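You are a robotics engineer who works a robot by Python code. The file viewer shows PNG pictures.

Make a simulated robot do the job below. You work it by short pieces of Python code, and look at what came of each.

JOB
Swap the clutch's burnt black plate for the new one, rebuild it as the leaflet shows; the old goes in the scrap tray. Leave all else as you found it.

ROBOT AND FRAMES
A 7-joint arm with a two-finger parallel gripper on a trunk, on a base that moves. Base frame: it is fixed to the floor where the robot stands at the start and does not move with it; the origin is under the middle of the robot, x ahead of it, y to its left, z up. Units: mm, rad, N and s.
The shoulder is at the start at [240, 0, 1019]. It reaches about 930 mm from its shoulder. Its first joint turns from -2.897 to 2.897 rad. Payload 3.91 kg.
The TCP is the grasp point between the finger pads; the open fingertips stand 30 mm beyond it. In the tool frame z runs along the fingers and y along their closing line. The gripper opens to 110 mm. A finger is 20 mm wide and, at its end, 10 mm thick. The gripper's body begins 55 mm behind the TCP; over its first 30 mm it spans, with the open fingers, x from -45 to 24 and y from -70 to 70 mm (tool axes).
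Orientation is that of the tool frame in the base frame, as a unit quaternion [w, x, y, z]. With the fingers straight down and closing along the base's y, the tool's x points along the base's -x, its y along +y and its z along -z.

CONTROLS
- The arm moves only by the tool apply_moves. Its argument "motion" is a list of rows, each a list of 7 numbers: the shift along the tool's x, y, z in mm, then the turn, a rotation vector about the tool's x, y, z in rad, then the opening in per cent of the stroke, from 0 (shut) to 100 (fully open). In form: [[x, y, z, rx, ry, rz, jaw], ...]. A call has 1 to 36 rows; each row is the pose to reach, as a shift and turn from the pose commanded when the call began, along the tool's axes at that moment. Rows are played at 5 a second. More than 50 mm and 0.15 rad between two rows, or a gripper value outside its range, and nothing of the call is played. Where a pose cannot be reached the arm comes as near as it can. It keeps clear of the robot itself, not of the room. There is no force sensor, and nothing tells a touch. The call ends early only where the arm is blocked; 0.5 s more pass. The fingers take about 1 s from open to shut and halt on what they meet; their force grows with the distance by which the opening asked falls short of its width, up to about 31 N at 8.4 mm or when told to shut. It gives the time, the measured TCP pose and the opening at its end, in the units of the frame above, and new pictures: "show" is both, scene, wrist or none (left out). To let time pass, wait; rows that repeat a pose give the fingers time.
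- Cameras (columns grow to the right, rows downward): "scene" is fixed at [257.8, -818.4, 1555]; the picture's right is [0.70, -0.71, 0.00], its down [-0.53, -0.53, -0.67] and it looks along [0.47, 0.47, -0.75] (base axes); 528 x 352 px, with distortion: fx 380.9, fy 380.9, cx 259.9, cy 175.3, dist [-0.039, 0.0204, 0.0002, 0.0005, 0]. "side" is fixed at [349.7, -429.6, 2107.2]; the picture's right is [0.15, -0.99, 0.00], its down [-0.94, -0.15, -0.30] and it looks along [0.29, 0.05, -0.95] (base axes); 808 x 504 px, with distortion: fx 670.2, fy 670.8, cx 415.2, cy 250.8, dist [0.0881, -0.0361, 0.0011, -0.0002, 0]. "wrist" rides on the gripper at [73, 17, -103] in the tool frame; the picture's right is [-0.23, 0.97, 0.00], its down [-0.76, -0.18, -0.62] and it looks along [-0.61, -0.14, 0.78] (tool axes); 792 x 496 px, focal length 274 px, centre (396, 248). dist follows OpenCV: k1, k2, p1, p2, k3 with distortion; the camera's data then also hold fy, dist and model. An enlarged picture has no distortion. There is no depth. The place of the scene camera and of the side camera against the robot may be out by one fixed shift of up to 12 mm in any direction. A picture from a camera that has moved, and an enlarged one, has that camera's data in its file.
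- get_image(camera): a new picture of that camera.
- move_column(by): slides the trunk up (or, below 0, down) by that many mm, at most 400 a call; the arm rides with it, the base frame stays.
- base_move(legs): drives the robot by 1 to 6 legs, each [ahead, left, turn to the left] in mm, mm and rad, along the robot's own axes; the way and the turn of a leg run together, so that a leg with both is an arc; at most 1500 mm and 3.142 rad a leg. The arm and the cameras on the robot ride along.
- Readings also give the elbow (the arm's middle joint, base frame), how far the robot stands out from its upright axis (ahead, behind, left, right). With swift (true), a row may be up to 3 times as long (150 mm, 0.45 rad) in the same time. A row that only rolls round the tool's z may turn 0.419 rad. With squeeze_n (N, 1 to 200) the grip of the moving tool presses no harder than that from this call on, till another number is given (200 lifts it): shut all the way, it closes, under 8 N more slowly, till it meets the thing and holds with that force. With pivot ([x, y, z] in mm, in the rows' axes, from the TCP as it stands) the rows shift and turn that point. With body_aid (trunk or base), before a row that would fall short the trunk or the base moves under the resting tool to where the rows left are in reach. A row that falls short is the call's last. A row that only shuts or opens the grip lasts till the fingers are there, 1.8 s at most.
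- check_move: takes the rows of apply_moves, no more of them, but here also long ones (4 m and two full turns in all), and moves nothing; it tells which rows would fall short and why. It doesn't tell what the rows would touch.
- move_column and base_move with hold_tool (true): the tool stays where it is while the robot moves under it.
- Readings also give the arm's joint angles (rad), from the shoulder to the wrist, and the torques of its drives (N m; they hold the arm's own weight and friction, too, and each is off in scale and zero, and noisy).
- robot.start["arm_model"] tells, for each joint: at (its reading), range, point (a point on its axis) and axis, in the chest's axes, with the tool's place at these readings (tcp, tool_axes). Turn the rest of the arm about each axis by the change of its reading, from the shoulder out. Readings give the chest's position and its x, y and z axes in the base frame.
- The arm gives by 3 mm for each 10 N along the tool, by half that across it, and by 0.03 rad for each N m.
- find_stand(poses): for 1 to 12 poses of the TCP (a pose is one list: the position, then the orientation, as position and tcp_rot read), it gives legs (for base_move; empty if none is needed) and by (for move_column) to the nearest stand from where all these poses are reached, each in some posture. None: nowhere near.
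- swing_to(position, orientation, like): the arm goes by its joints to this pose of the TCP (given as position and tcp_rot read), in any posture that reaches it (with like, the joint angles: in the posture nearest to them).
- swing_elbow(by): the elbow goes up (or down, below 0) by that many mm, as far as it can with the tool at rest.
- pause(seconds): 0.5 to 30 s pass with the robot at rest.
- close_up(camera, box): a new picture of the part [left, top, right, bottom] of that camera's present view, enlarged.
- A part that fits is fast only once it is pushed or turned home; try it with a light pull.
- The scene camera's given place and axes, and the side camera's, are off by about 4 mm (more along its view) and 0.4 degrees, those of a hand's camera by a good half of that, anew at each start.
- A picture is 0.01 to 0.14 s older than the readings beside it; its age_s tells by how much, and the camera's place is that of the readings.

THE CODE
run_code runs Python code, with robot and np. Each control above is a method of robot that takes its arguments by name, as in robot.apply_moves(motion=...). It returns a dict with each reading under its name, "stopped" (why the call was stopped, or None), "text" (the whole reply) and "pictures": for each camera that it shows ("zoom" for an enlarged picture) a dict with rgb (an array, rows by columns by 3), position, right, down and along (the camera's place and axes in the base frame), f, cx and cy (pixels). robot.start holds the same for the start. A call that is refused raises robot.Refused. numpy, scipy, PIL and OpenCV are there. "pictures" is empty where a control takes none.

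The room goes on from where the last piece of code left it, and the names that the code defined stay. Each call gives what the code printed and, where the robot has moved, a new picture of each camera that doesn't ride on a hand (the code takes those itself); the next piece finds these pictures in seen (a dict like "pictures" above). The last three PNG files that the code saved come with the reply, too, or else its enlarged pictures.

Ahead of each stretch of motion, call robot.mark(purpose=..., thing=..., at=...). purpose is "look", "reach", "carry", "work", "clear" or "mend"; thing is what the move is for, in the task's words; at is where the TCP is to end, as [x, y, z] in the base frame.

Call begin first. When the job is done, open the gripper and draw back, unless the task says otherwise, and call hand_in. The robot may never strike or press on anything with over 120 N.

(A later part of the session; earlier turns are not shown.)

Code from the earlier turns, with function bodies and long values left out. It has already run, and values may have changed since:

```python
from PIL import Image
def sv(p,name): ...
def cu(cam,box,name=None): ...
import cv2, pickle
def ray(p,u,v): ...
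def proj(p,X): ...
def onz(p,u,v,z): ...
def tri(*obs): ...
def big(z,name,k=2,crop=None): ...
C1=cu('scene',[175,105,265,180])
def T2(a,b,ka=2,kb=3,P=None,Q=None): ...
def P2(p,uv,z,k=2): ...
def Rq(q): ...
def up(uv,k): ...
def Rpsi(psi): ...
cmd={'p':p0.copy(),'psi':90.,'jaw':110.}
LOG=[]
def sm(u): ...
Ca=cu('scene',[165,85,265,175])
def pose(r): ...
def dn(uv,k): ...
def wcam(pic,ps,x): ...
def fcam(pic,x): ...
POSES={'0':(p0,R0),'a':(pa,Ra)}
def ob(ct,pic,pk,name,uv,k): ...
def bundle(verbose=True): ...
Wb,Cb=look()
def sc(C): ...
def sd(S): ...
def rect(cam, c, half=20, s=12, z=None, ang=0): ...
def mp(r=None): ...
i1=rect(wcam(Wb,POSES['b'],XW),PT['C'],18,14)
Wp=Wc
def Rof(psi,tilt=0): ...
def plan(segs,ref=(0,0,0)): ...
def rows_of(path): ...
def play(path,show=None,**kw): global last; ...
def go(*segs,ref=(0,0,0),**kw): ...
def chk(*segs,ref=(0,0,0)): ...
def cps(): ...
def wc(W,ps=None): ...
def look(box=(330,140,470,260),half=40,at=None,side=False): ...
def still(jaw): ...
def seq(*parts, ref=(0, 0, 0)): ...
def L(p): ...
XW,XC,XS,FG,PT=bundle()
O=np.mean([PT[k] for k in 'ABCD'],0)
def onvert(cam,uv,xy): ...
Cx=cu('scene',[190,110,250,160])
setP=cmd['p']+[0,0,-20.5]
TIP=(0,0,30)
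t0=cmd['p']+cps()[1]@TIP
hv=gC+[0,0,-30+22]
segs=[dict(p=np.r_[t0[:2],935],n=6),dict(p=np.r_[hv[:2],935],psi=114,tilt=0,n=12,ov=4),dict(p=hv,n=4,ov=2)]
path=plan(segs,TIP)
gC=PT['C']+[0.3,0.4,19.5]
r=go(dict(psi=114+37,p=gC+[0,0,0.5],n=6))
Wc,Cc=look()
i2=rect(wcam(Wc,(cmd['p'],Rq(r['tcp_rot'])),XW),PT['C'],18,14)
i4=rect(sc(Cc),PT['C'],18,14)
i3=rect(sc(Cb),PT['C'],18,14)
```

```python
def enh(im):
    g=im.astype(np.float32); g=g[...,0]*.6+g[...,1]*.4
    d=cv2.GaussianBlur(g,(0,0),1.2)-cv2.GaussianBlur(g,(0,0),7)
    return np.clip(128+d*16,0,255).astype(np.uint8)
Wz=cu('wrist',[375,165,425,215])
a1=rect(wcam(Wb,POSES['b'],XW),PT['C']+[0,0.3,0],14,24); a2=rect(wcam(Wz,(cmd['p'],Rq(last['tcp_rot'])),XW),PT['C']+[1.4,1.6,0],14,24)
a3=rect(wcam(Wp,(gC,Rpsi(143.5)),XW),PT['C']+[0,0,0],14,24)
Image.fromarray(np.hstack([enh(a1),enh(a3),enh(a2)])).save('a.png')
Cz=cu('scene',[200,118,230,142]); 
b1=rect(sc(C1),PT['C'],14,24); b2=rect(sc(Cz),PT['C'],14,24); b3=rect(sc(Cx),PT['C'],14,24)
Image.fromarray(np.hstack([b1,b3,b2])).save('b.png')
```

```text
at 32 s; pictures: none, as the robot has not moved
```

View /workdir/runs/start0/a.png

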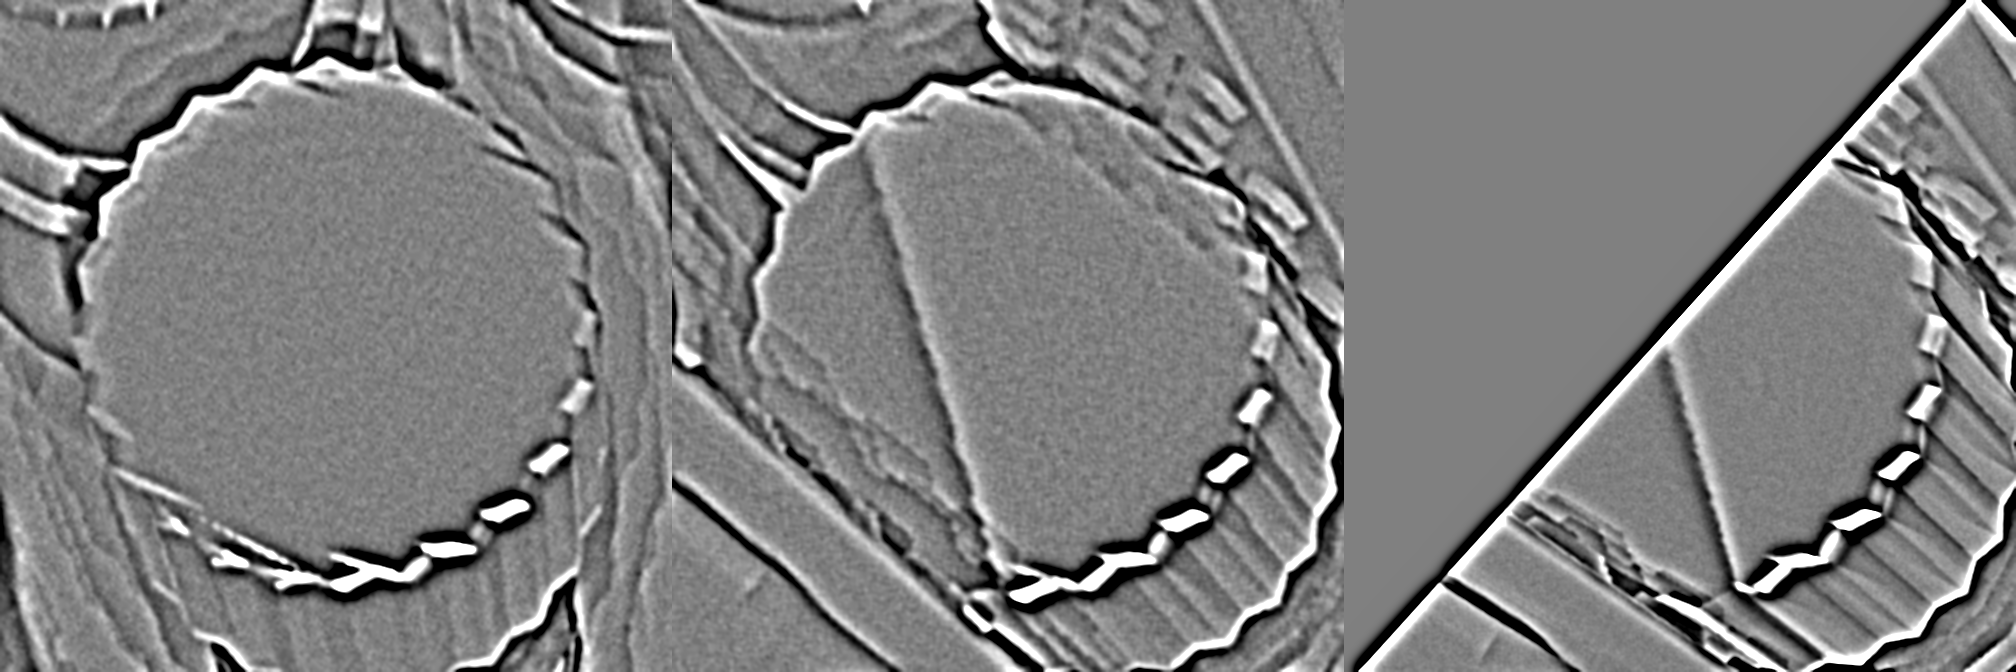

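View /workdir/runs/start0/b.png

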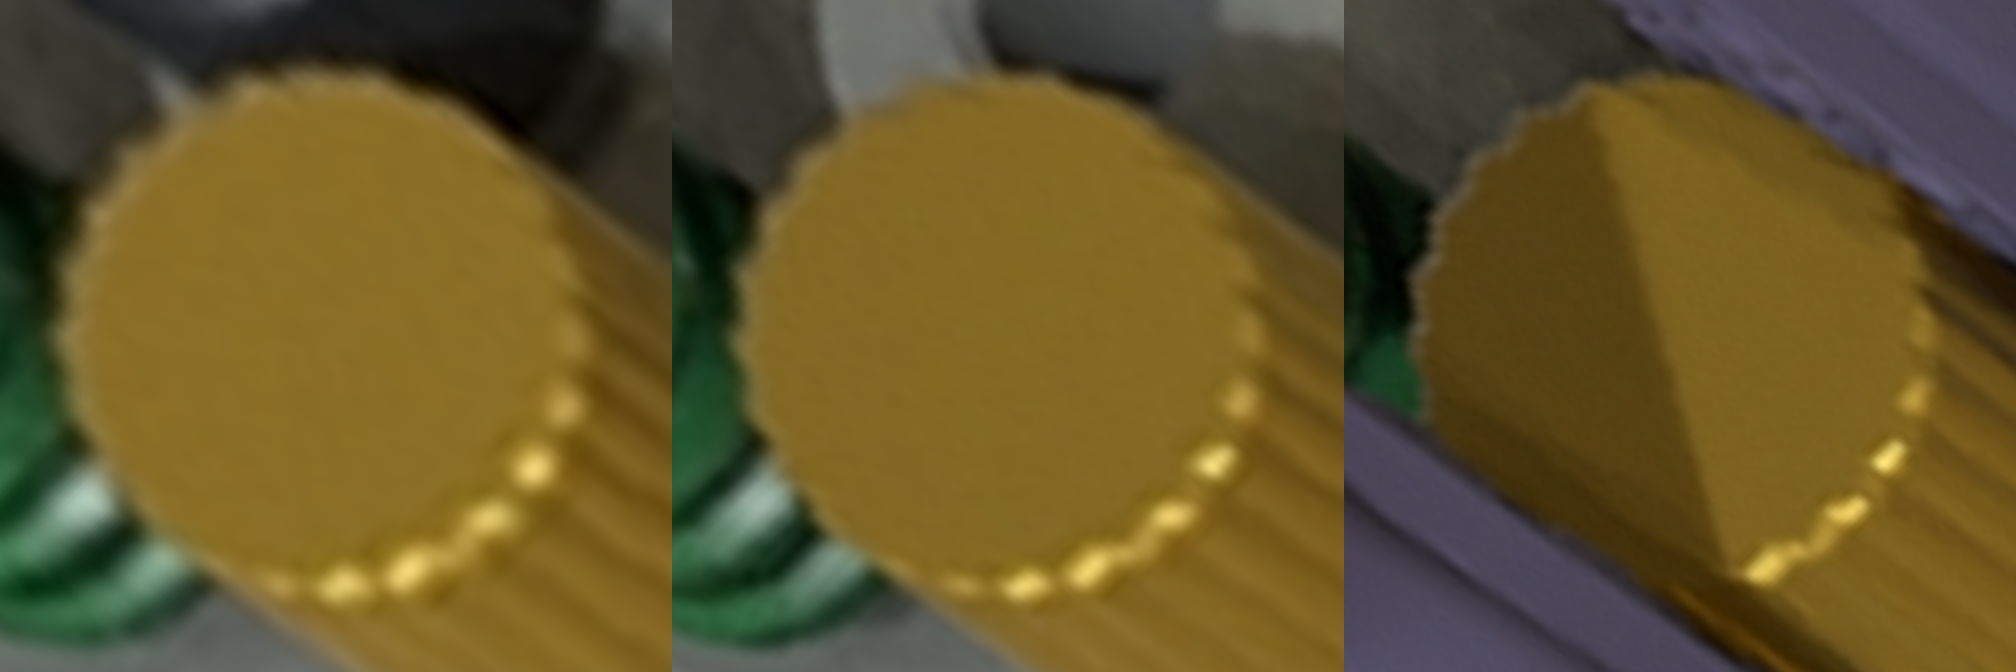

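```python
def phase(C,name='C'):
    # knurl phase from the highlights on the rim, degrees modulo 15
    cam=sc(C); X=PT[name]; th=np.radians(np.arange(195,262,0.25)); pr=[]
    for rr in (10.0,10.3,10.6):
        uv=proj(cam,X+np.stack([rr*np.cos(th),rr*np.sin(th),0*th],1)).astype(np.float32)
        pr.append(cv2.remap(cam['rgb'].astype(np.float32)[...,1],uv[None,:,0],uv[None,:,1],cv2.INTER_CUBIC)[0])
    p=np.mean(pr,0); w=np.hanning(len(p)); p=p-np.average(p,weights=w)
    z=np.sum(p*w*np.exp(1j*24*th)); return round(float(np.degrees(np.angle(z))/24),2),round(float(abs(z)/w.sum()),1)
for C in (C1,Ca,Cb,Cx,Cz): print(phase(C))
robot.mark(purpose='work',thing='gold spring cap (near one)',at=L(gC))
p_=gC+[-0.3,0,-1.0]
r=play([(p_,151+k*1.0,0,0) for k in range(1,21)],squeeze_n=100)
Cz2=cu('scene',[200,118,230,142]); print(phase(Cz2))
Wc,Cc=look(); big(Cz2,'c.png',2)
```

```text
(-3.71, 14.3)
(-4.11, 11.9)
(-2.96, 14.4)
(-1.75, 15.5)
(-0.5, 15.4)
t 36.2 n 20 cmd [ 690.87 -213.65  922.35] 171.0 0 meas-cmd [-0.17 -0.75  1.15] rot mrad [ -3.04  -2.6  -12.72] w 20.3 tq [-1.58, 20.62, -9.49, -1.22, -0.61, 0.67, -0.16] 
(1.2, 13.0)
at 36 s; pictures: scene, side, a.png, b.png, c.png
```

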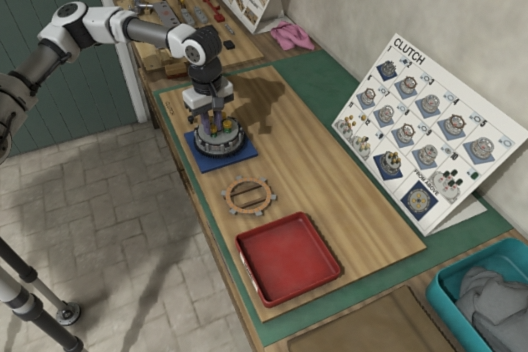

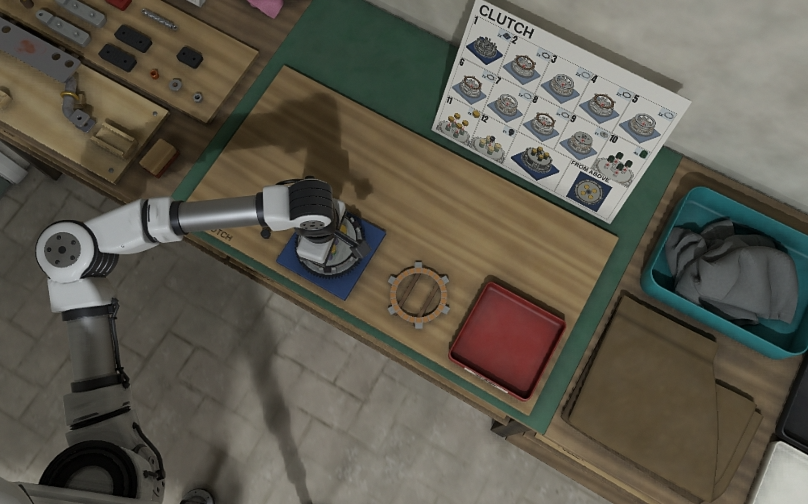

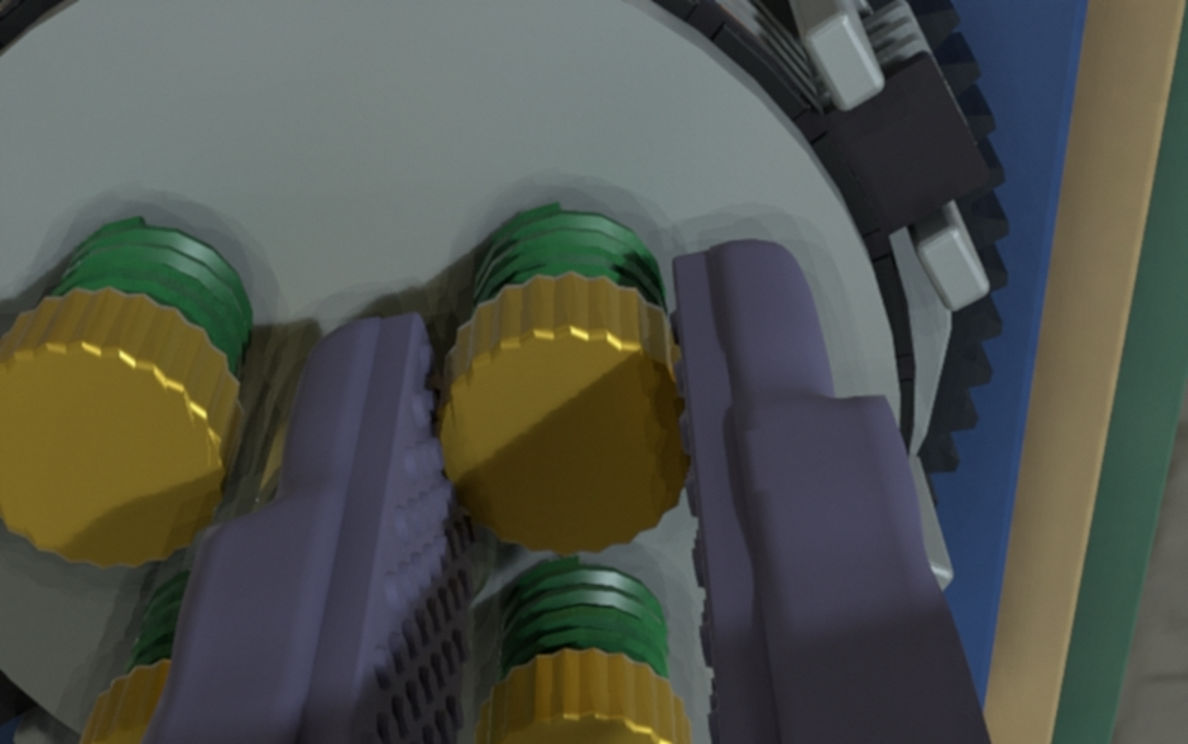

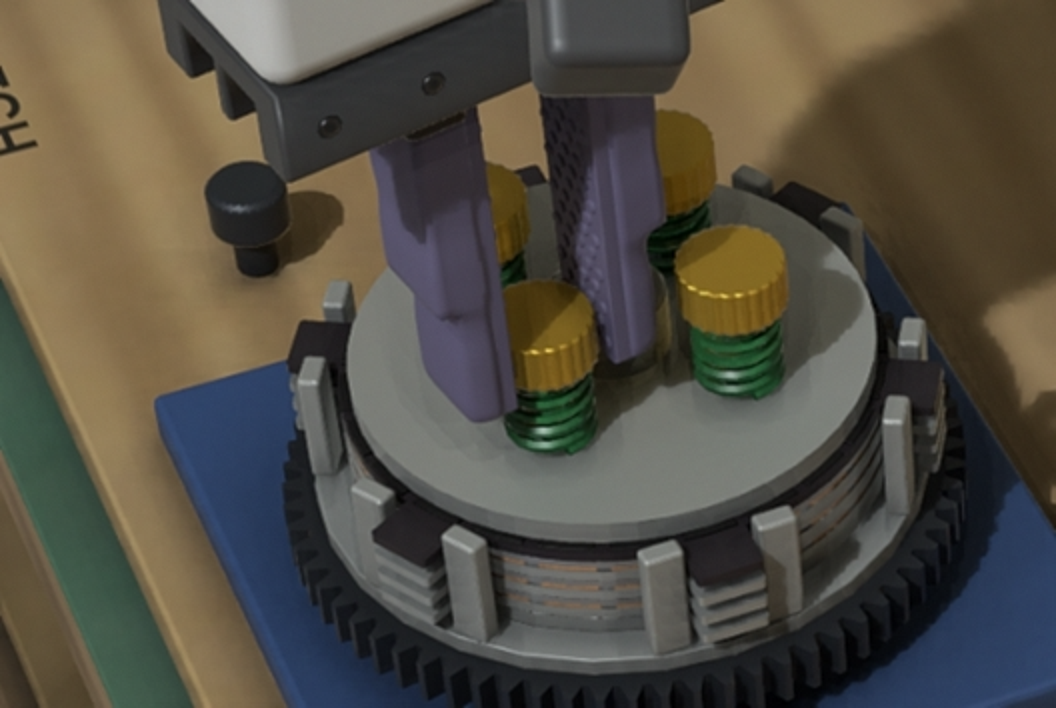

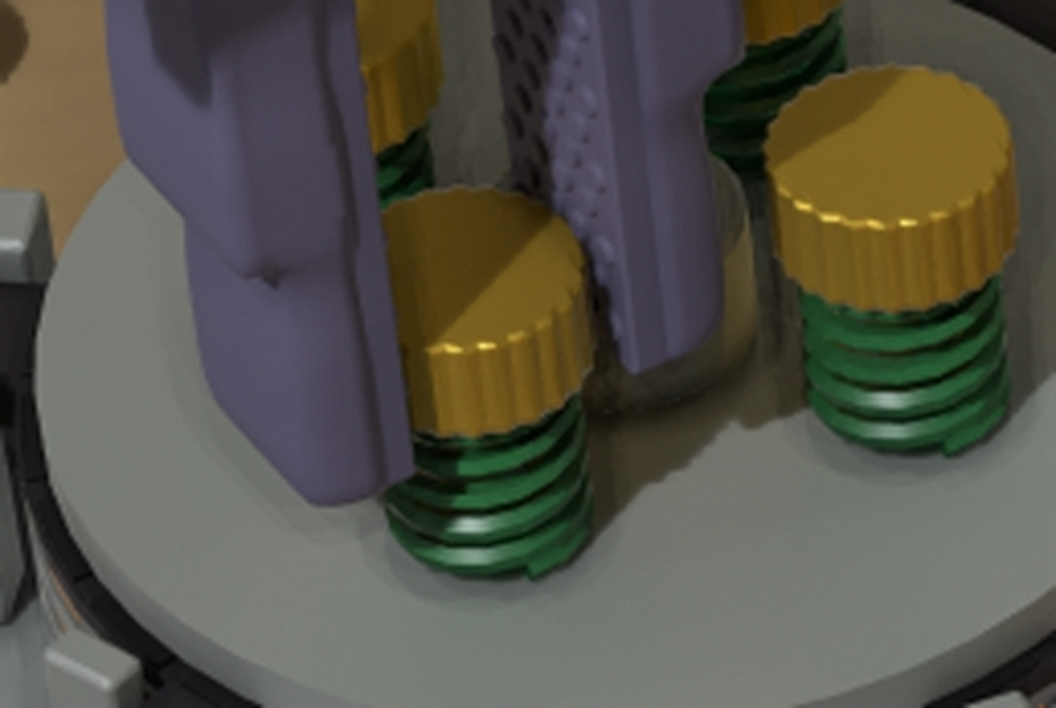

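```python
Wz2=cu('wrist',[365,160,435,240])
a2=rect(wcam(Wz2,(cmd['p'],Rq(last['tcp_rot'])),XW),PT['C']+[0,0,0],14,24)
b4=rect(sc(Cz2),PT['C'],14,24)
Image.fromarray(np.vstack([np.hstack([b3,b2,b4]),np.hstack([a1,a3,a2])])).save('d.png')
r=robot.get_image(camera='scene')
```

```text
at 36 s; pictures: none, as the robot has not moved
```

View /workdir/runs/start0/d.png

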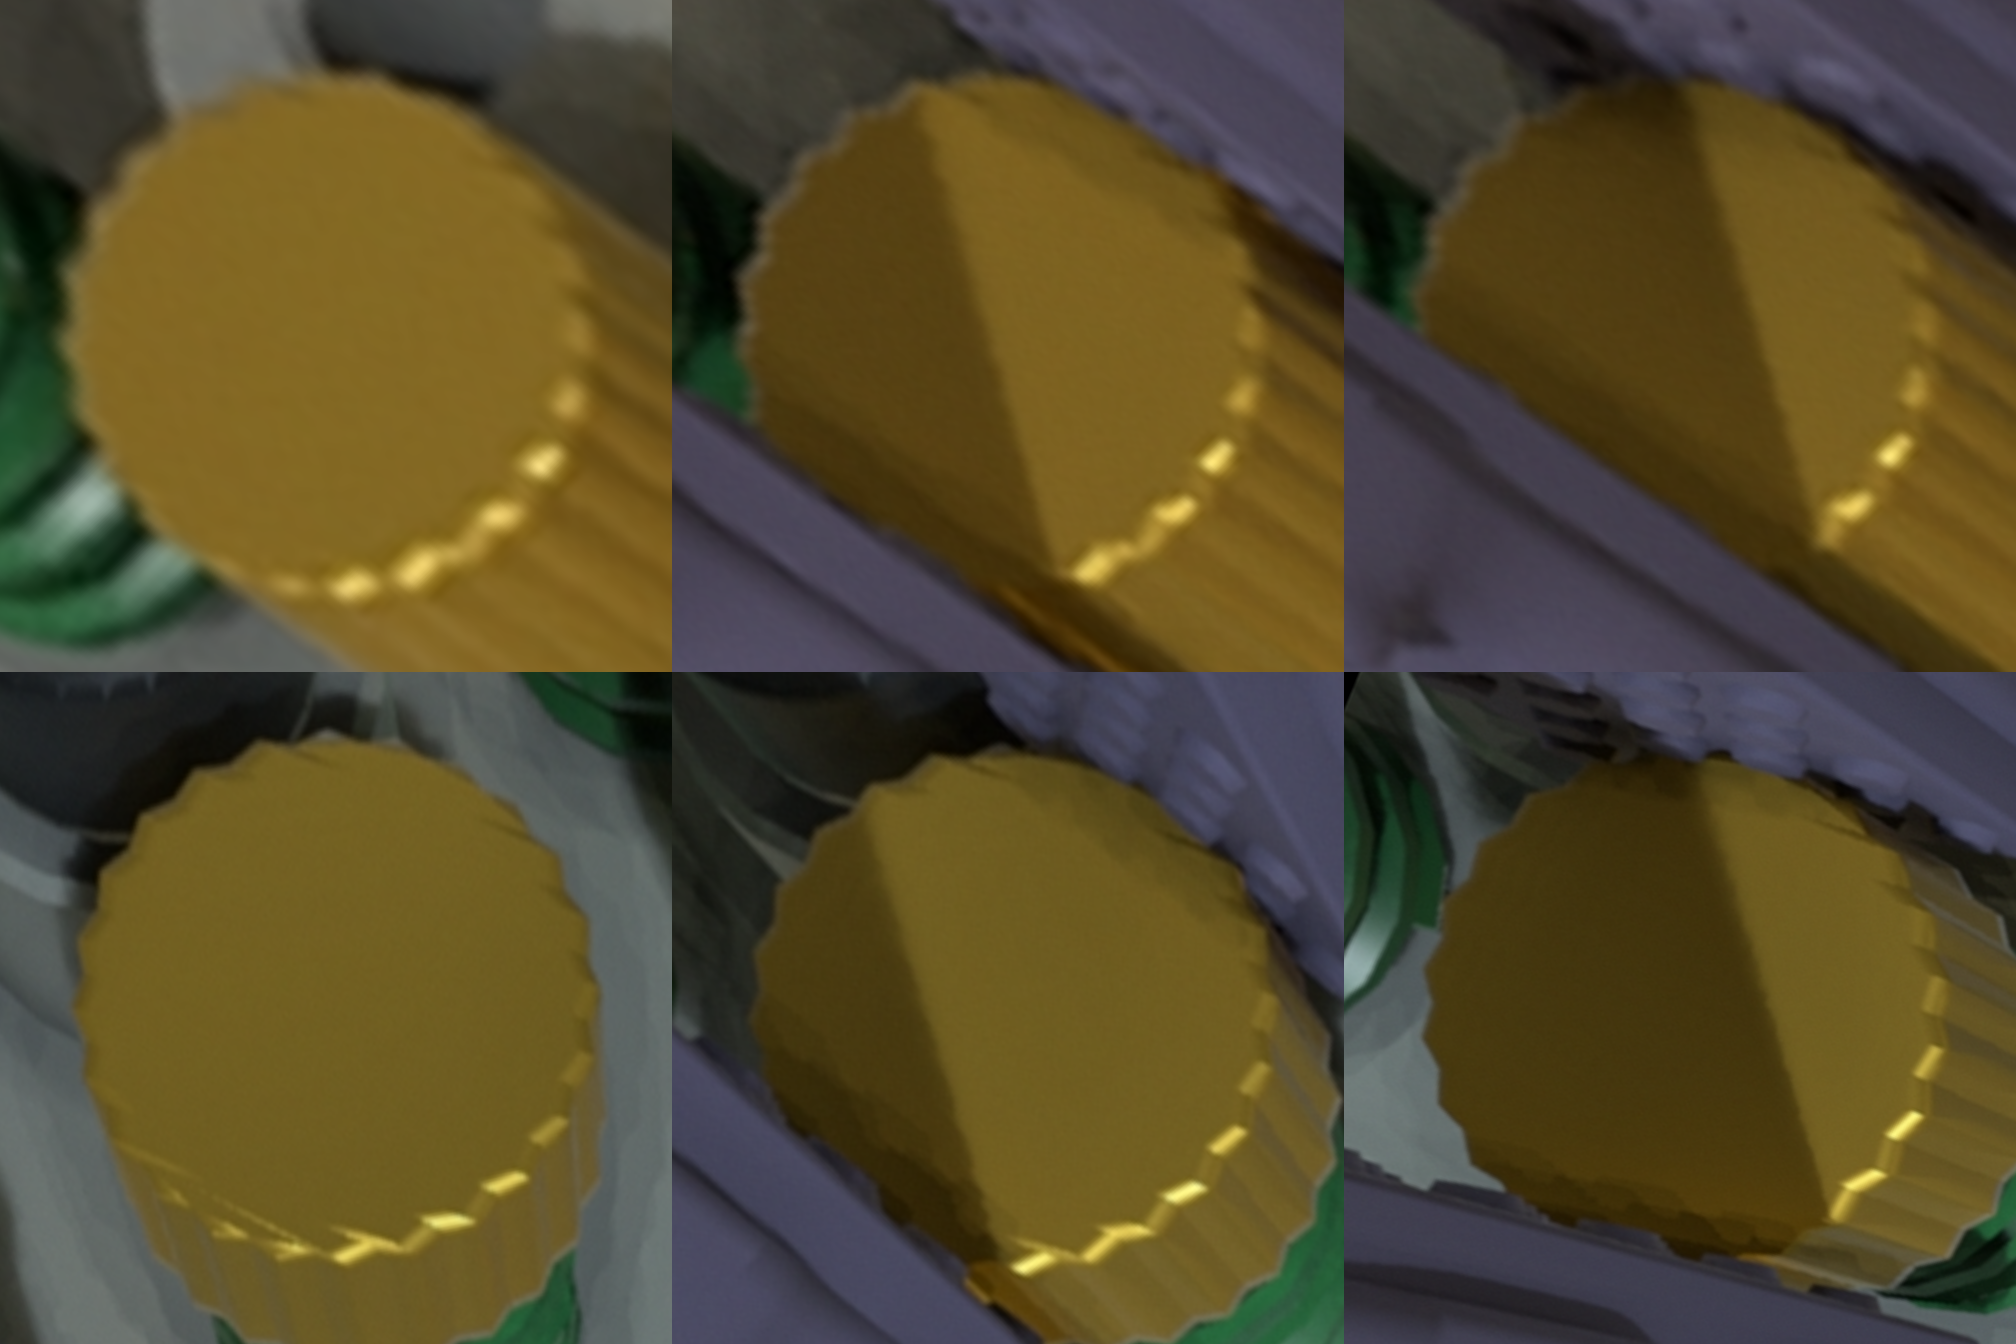

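```python
r=robot.get_image(camera='wrist'); big(r['pictures']['wrist'],'a.png',2)
z=cu('side',[466,106,484,126]); big(z,'b.png',1.5)
z=cu('scene',[335,108,375,150]); big(z,'c.png',2)
```

```text
at 36 s; pictures: a.png, b.png, c.png
```

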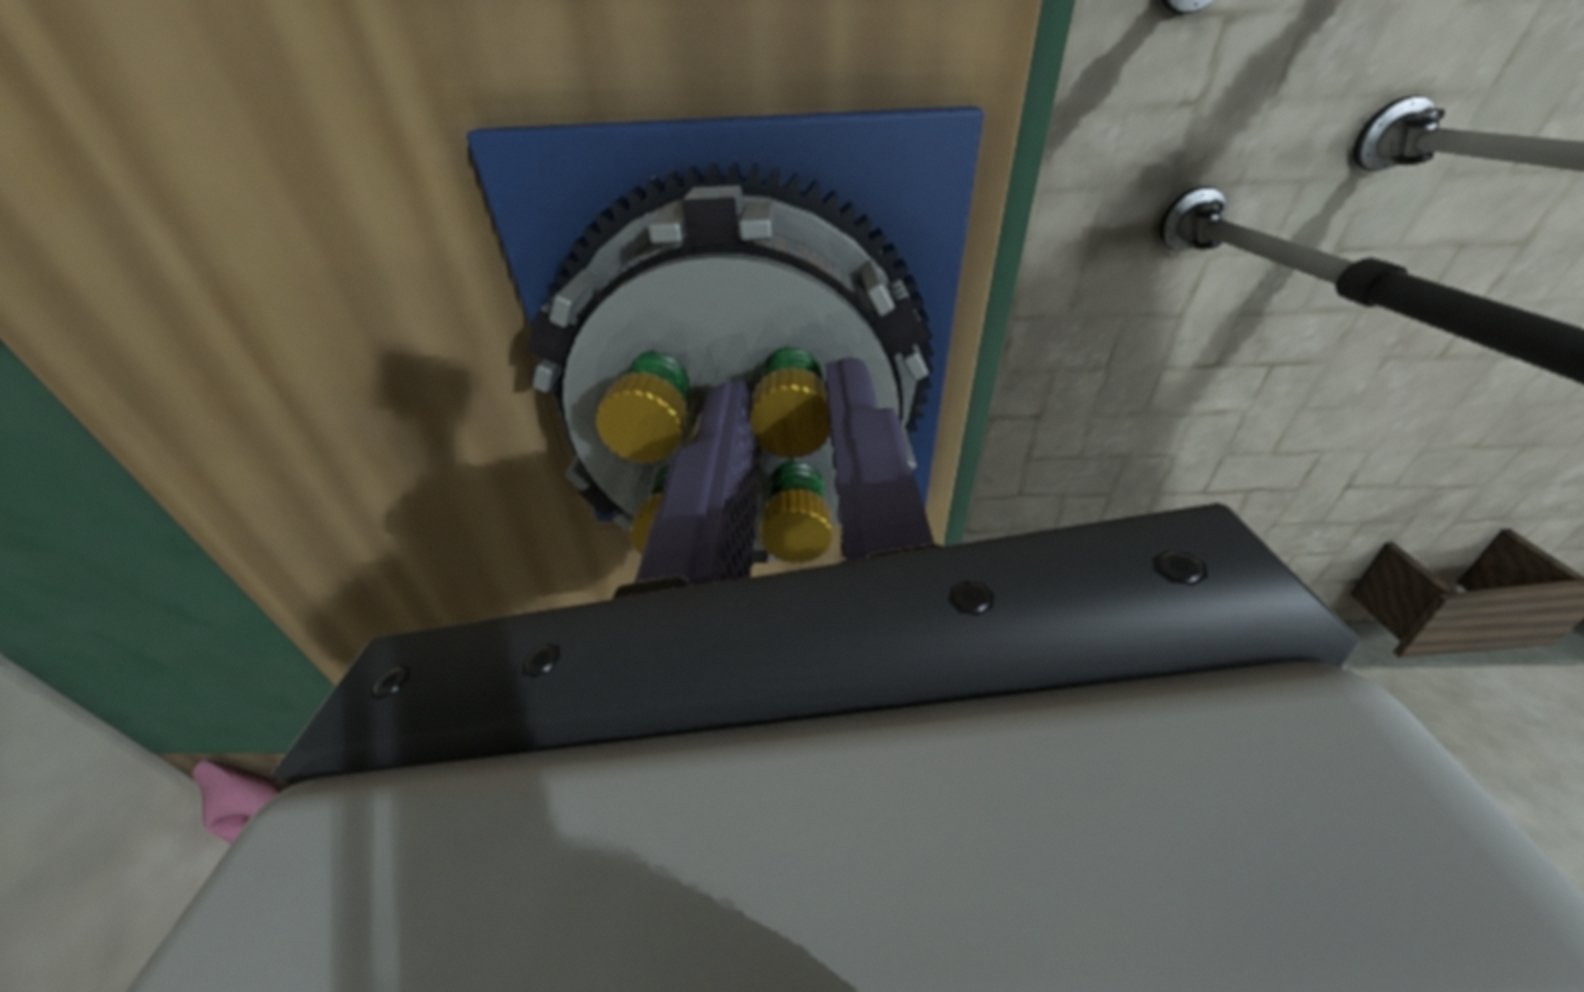

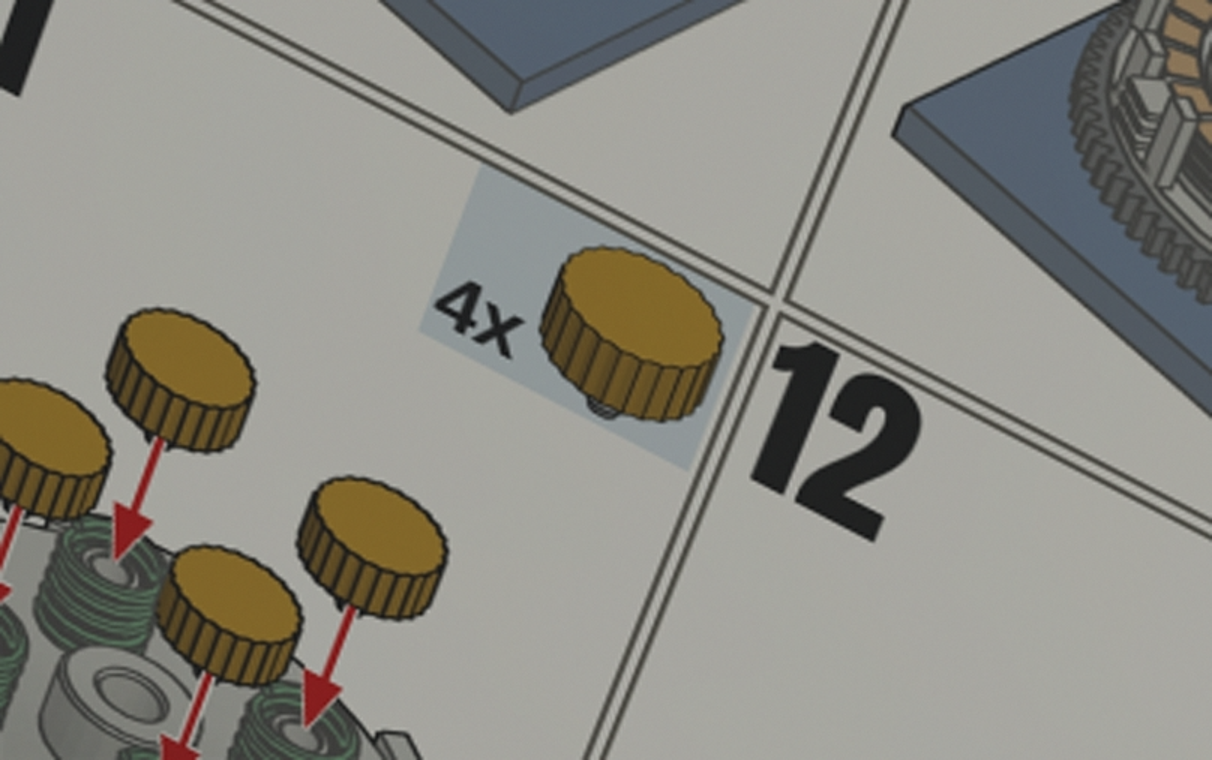

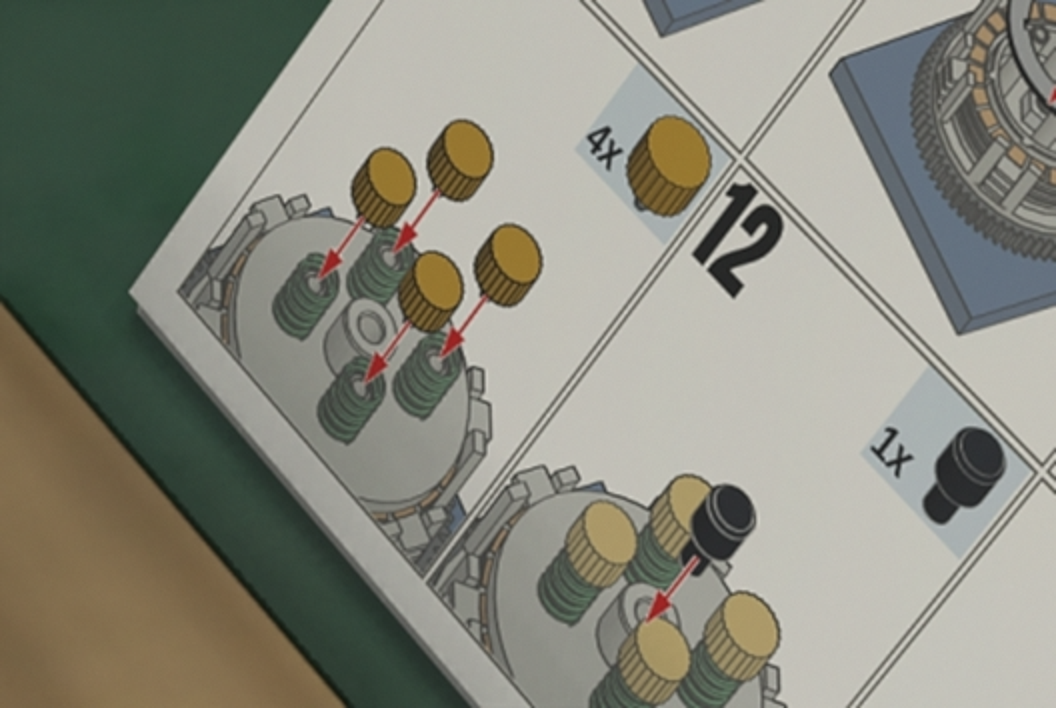

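```python
robot.mark(purpose='work',thing='gold thumb screw (near one)',at=L(p_))
r=play([(p_,171+k*2.7,0,0) for k in range(1,37)],squeeze_n=200)
Cz3=cu('scene',[200,118,230,142]); print(phase(Cz3))
Wc,Cc=look(); big(Cz3,'c.png',2)
```

```text
t 43.6 n 36 cmd [ 690.87 -213.65  922.35] 268.2 0 meas-cmd [-0.27 -1.15  1.25] rot mrad [-3.97  2.06 -8.58] w 20.1 tq [-2.77, 20.91, -9.34, -3.69, 0.55, 0.57, -0.19] 
(5.64, 2.1)
at 44 s; pictures: scene, side, a.png, b.png, c.png
```

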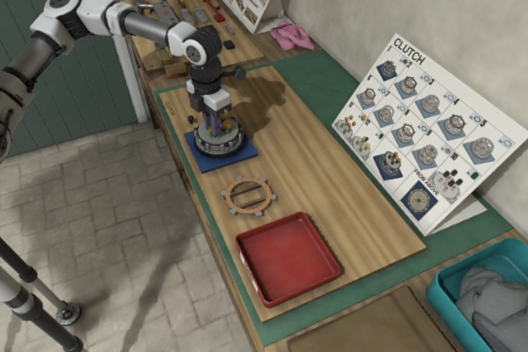

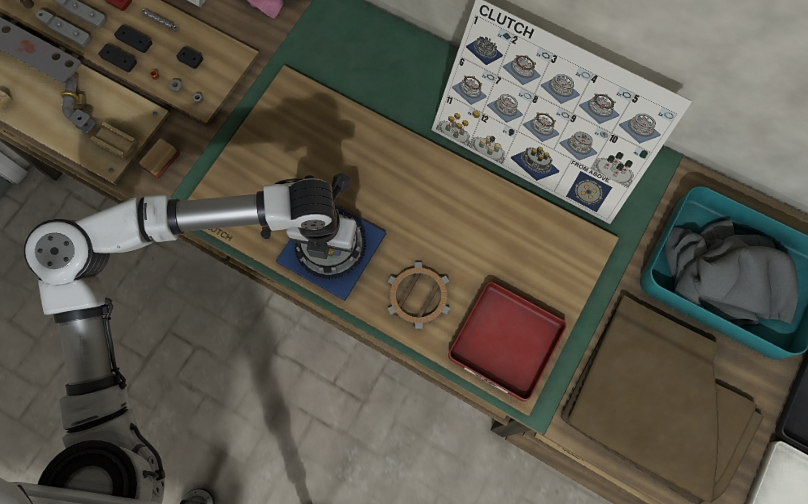

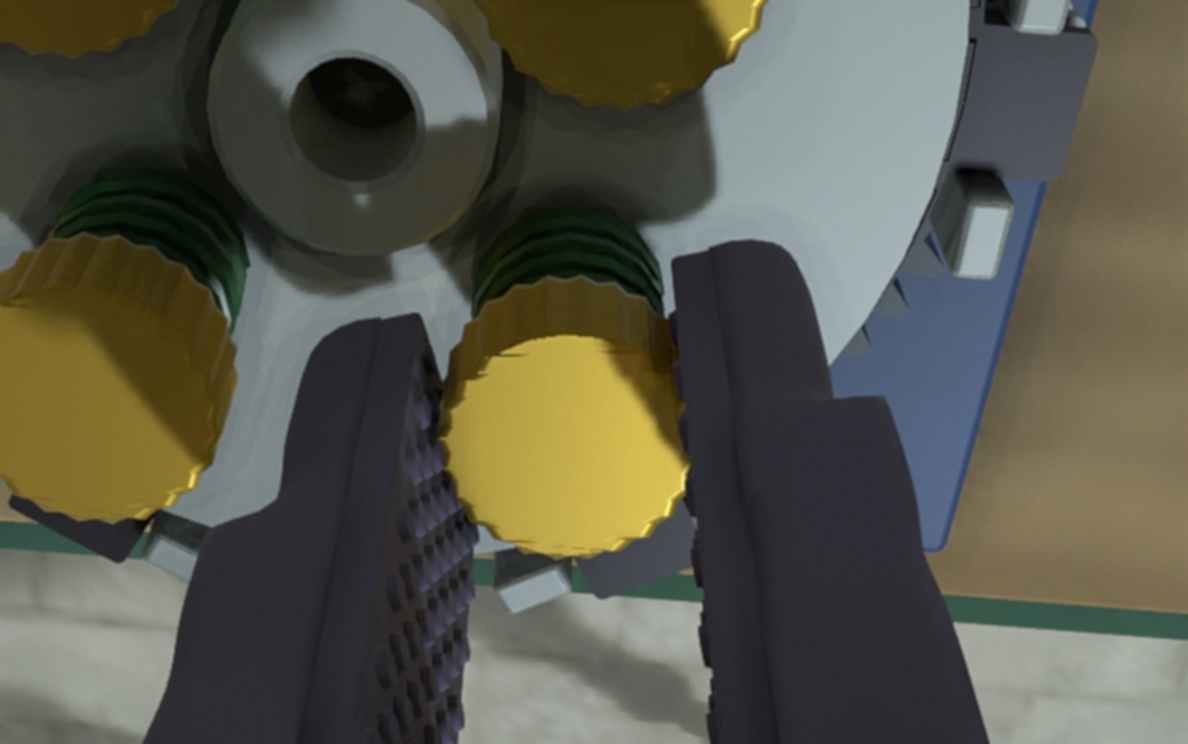

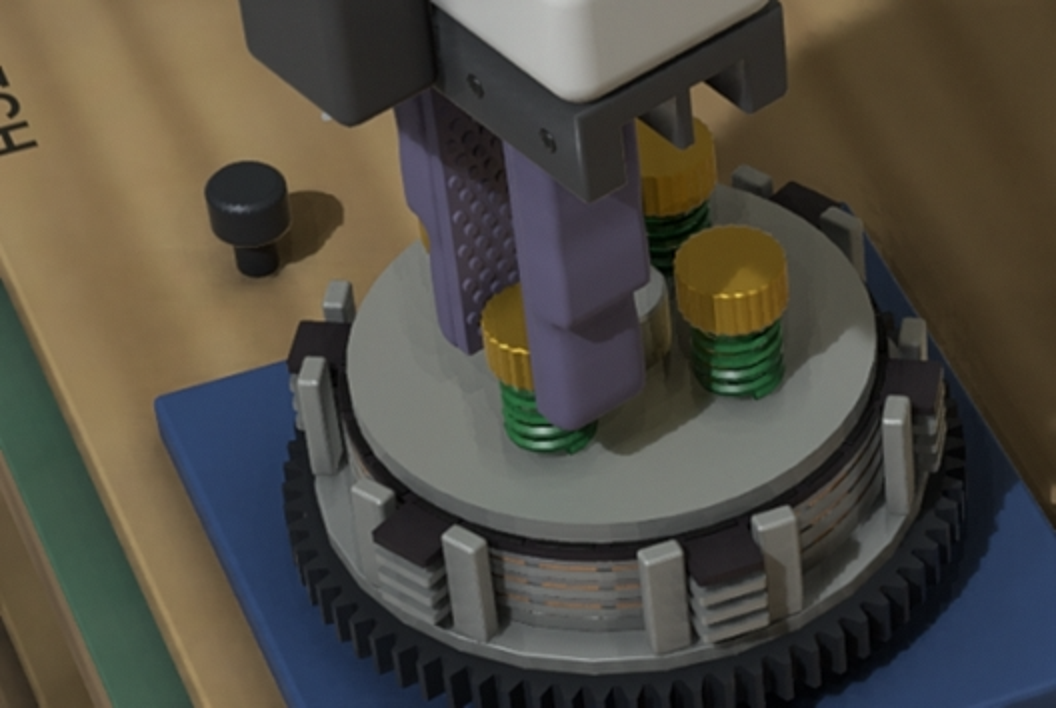

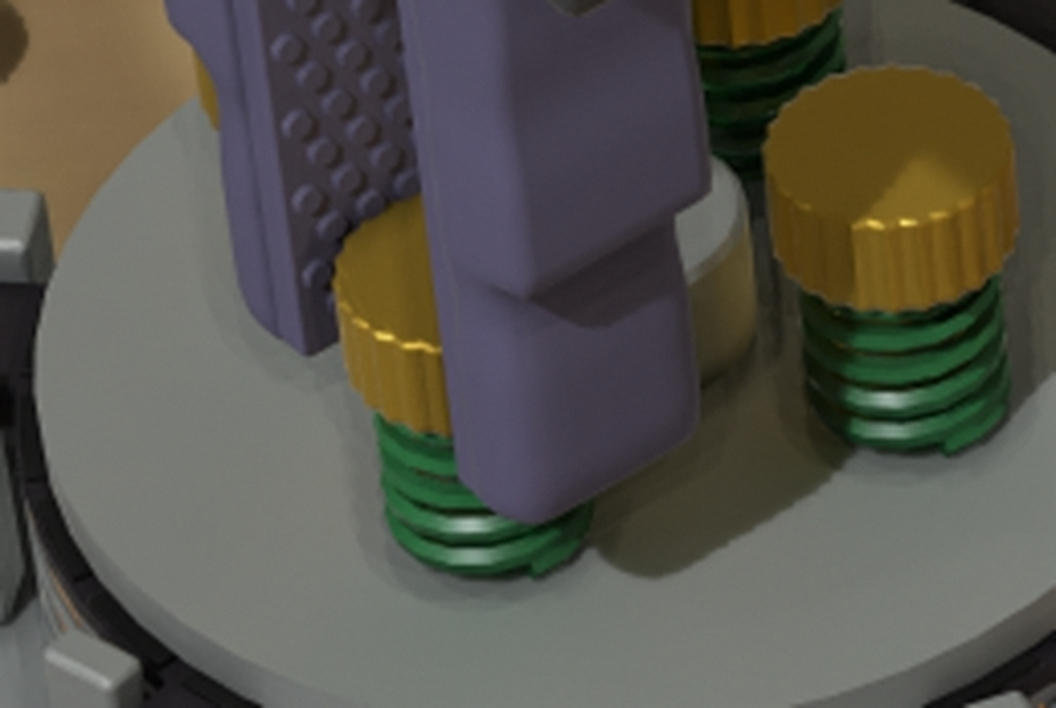

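```python
def wphase(W,ps,X,rad=10.7):
    cam=wcam(W,ps,XW); return rect(cam,X,14,24)
robot.mark(purpose='work',thing='gold thumb screw (near one)',at=L(p_+[0,0,9]))
r=play([(p_+[0,0,z],267.7,0,0) for z in (3,6,9)])
Cz4=cu('scene',[200,118,230,142]); print(phase(Cz4))
Wz3=cu('wrist',[365,160,435,240])
a4=rect(wcam(Wz3,(p_,Rq(last['tcp_rot'])),XW),PT['C']+[0,0,0],14,24)
Image.fromarray(np.vstack([np.hstack([a1,a4,rect(sc(Cz4),PT['C'],14,24)]),np.repeat(np.hstack([enh(a1),enh(a4),enh(rect(sc(Cz4),PT['C'],14,24))])[...,None],3,2)])).save('a.png')
```

```text
t 44.4 n 3 cmd [ 690.87 -213.65  931.35] 267.7 0 meas-cmd [-0.17 -1.25 -7.65] rot mrad [-1.88  6.04  6.15] w 20.1 tq [-3.48, 28.33, -17.53, -7.46, 0.76, 1.05, -0.01] 
(6.4, 2.3)
at 44 s; pictures: scene, side
```

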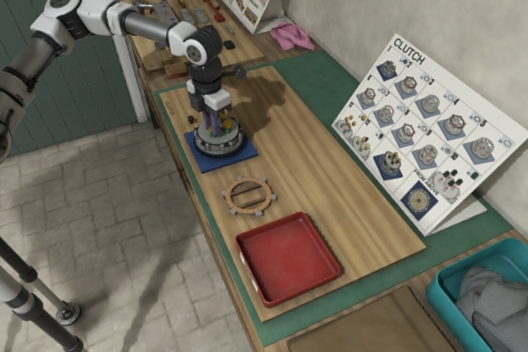

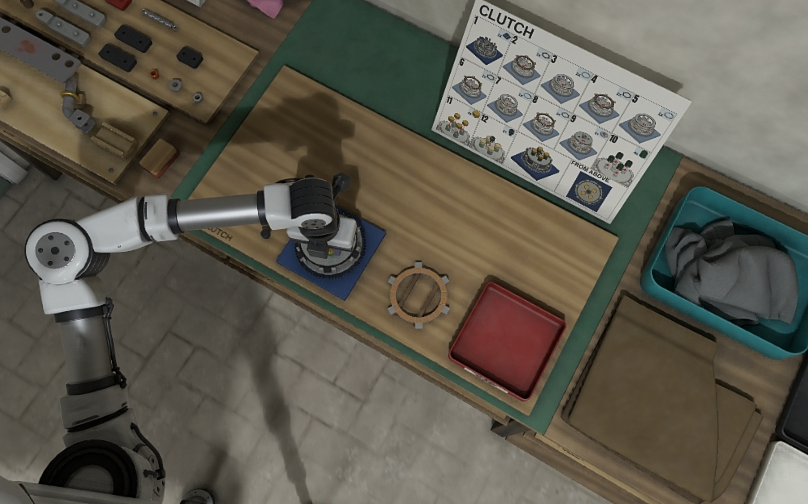

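View /workdir/runs/start0/a.png

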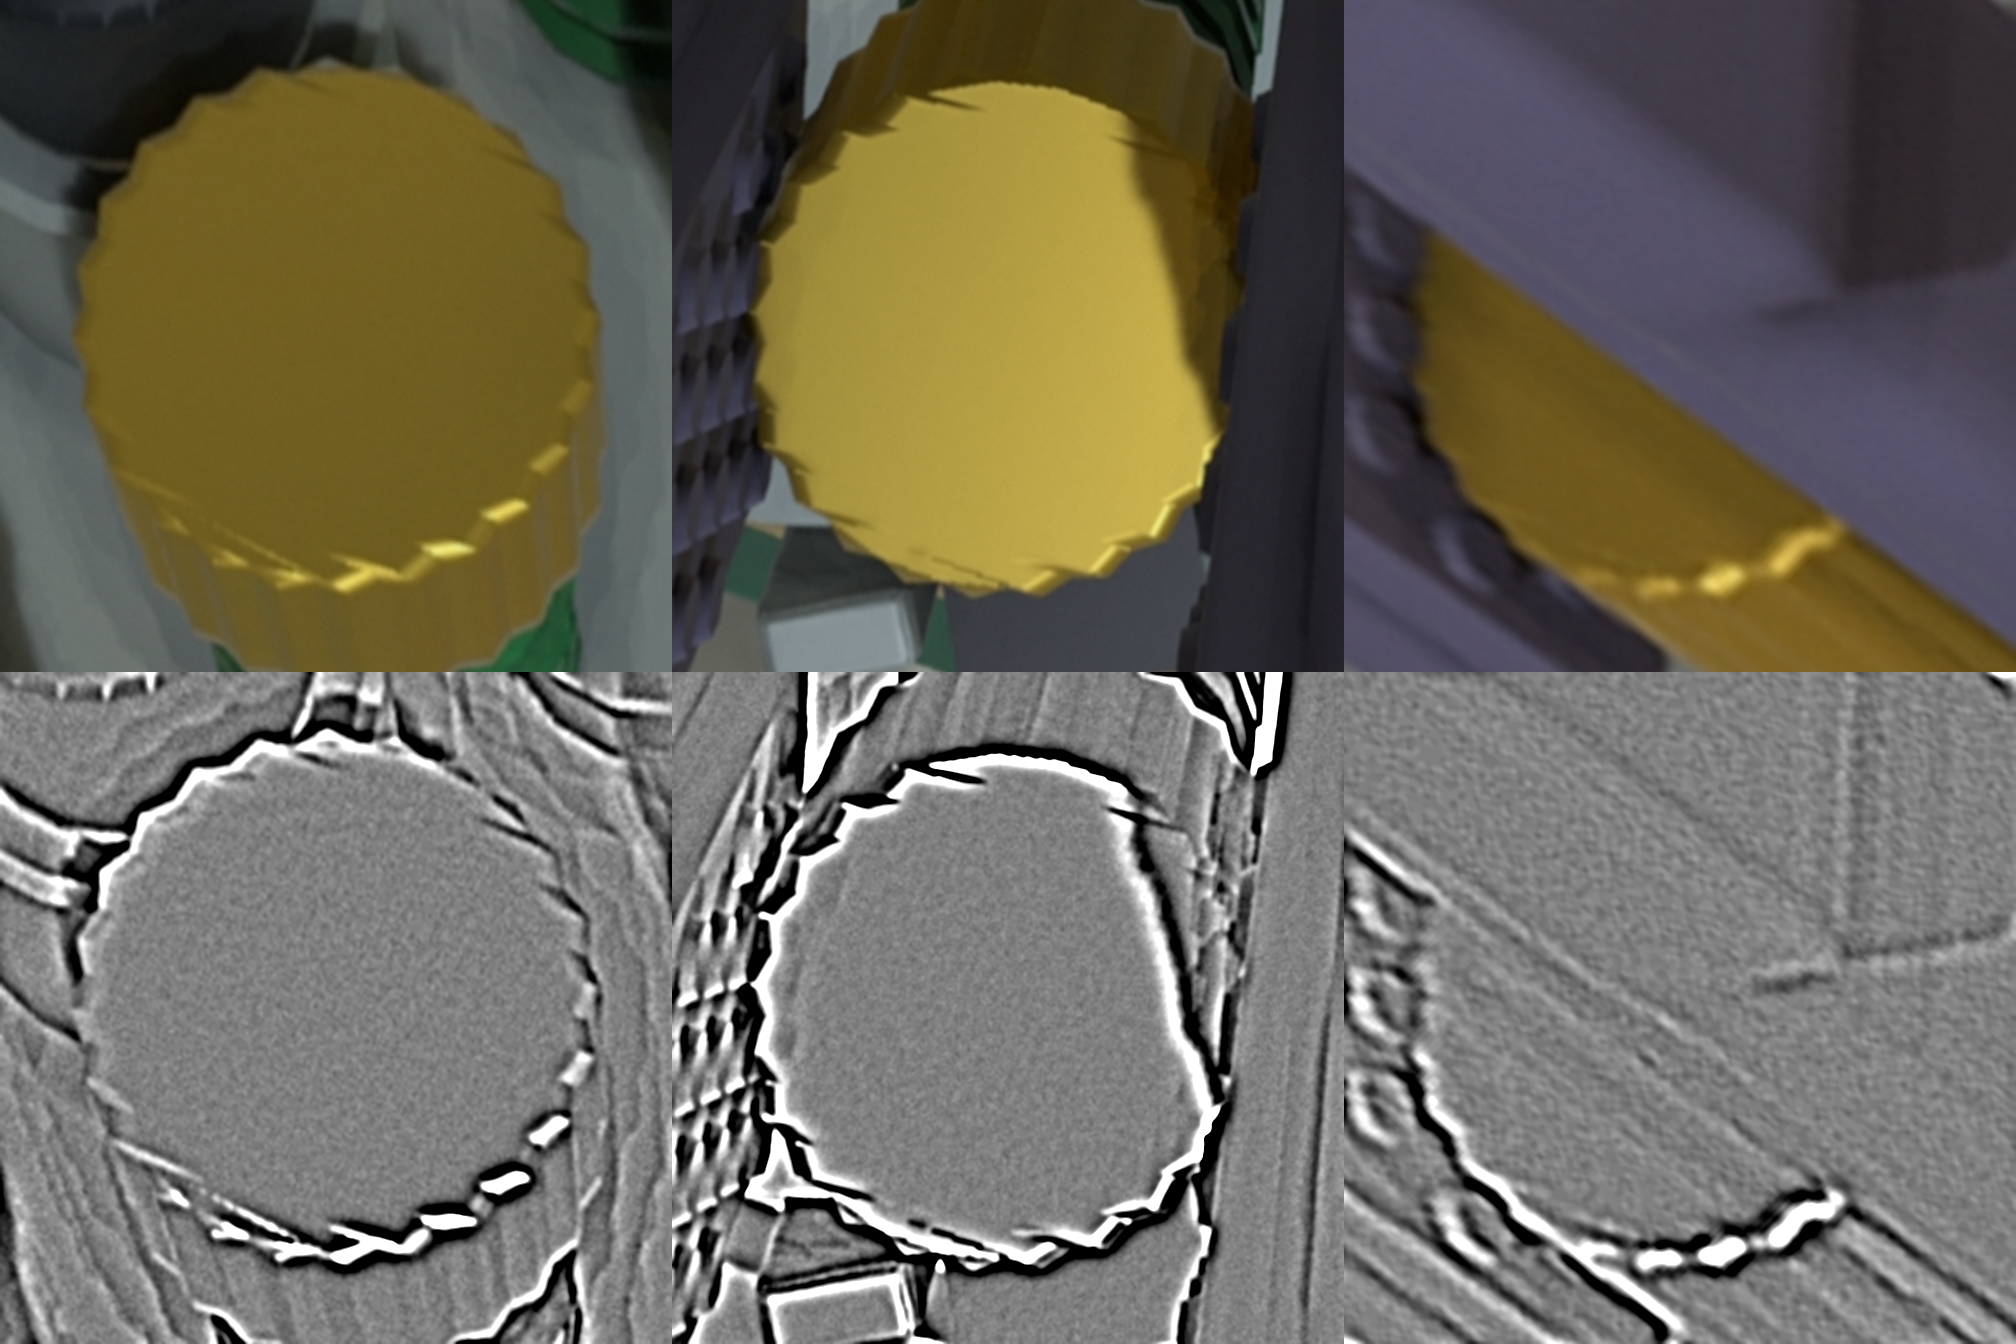

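```python
robot.mark(purpose='work',thing='gold thumb screw (near one)',at=L(p_))
p_=p_+[0,0,0.3]
r=play([(p_+[0,0,4],267.7,0,0),(p_,267.7,0,0),(p_,272,0,0),(p_,276,0,0)])
def wph():
    W=cu('wrist',[365,160,435,240]); cam=wcam(W,(np.zeros(3),np.eye(3)),XW)
    im=W['rgb'].astype(np.float32); m=((im[...,0]-im[...,2])>35)&(im[...,0]>im[...,1]*1.05)
    return W,m
Wq1,m1=wph()
for k in range(2):
    r=robot.pause(seconds=1.0); print(r['time_s'],r['joint torques'],r['joint angles'],r['gripper_width'])
Wq2,m2=wph()
Image.fromarray(np.hstack([Wq1['rgb'],Wq2['rgb']])).save('a.png')
Cz5=cu('scene',[200,118,230,142]); print(phase(Cz5))
print(LOG[-1][1]['joint angles'])
```

```text
t 45.6 n 4 cmd [ 690.87 -213.65  922.65] 276 0 meas-cmd [ 0.13 -1.15  0.95] rot mrad [-2.  -0.1 -8.7] w 20.1 tq [-2.4, 20.09, -9.57, -3.62, -0.16, 0.81, -0.42] 
46.6 [-2.27, 20.4, -9.42, -3.02, -0.11, 0.94, -0.26] [-0.475, 1.901, 1.555, 1.77, 1.243, 1.518, -1.389] 20.1
47.6 [-2.31, 20.33, -9.38, -3.2, -0.08, 0.95, -0.26] [-0.475, 1.901, 1.555, 1.77, 1.243, 1.518, -1.391] 20.1
(4.76, 11.9)
[-0.473, 1.901, 1.555, 1.77, 1.244, 1.518, -1.386]
at 48 s; pictures: scene, side, a.png
```

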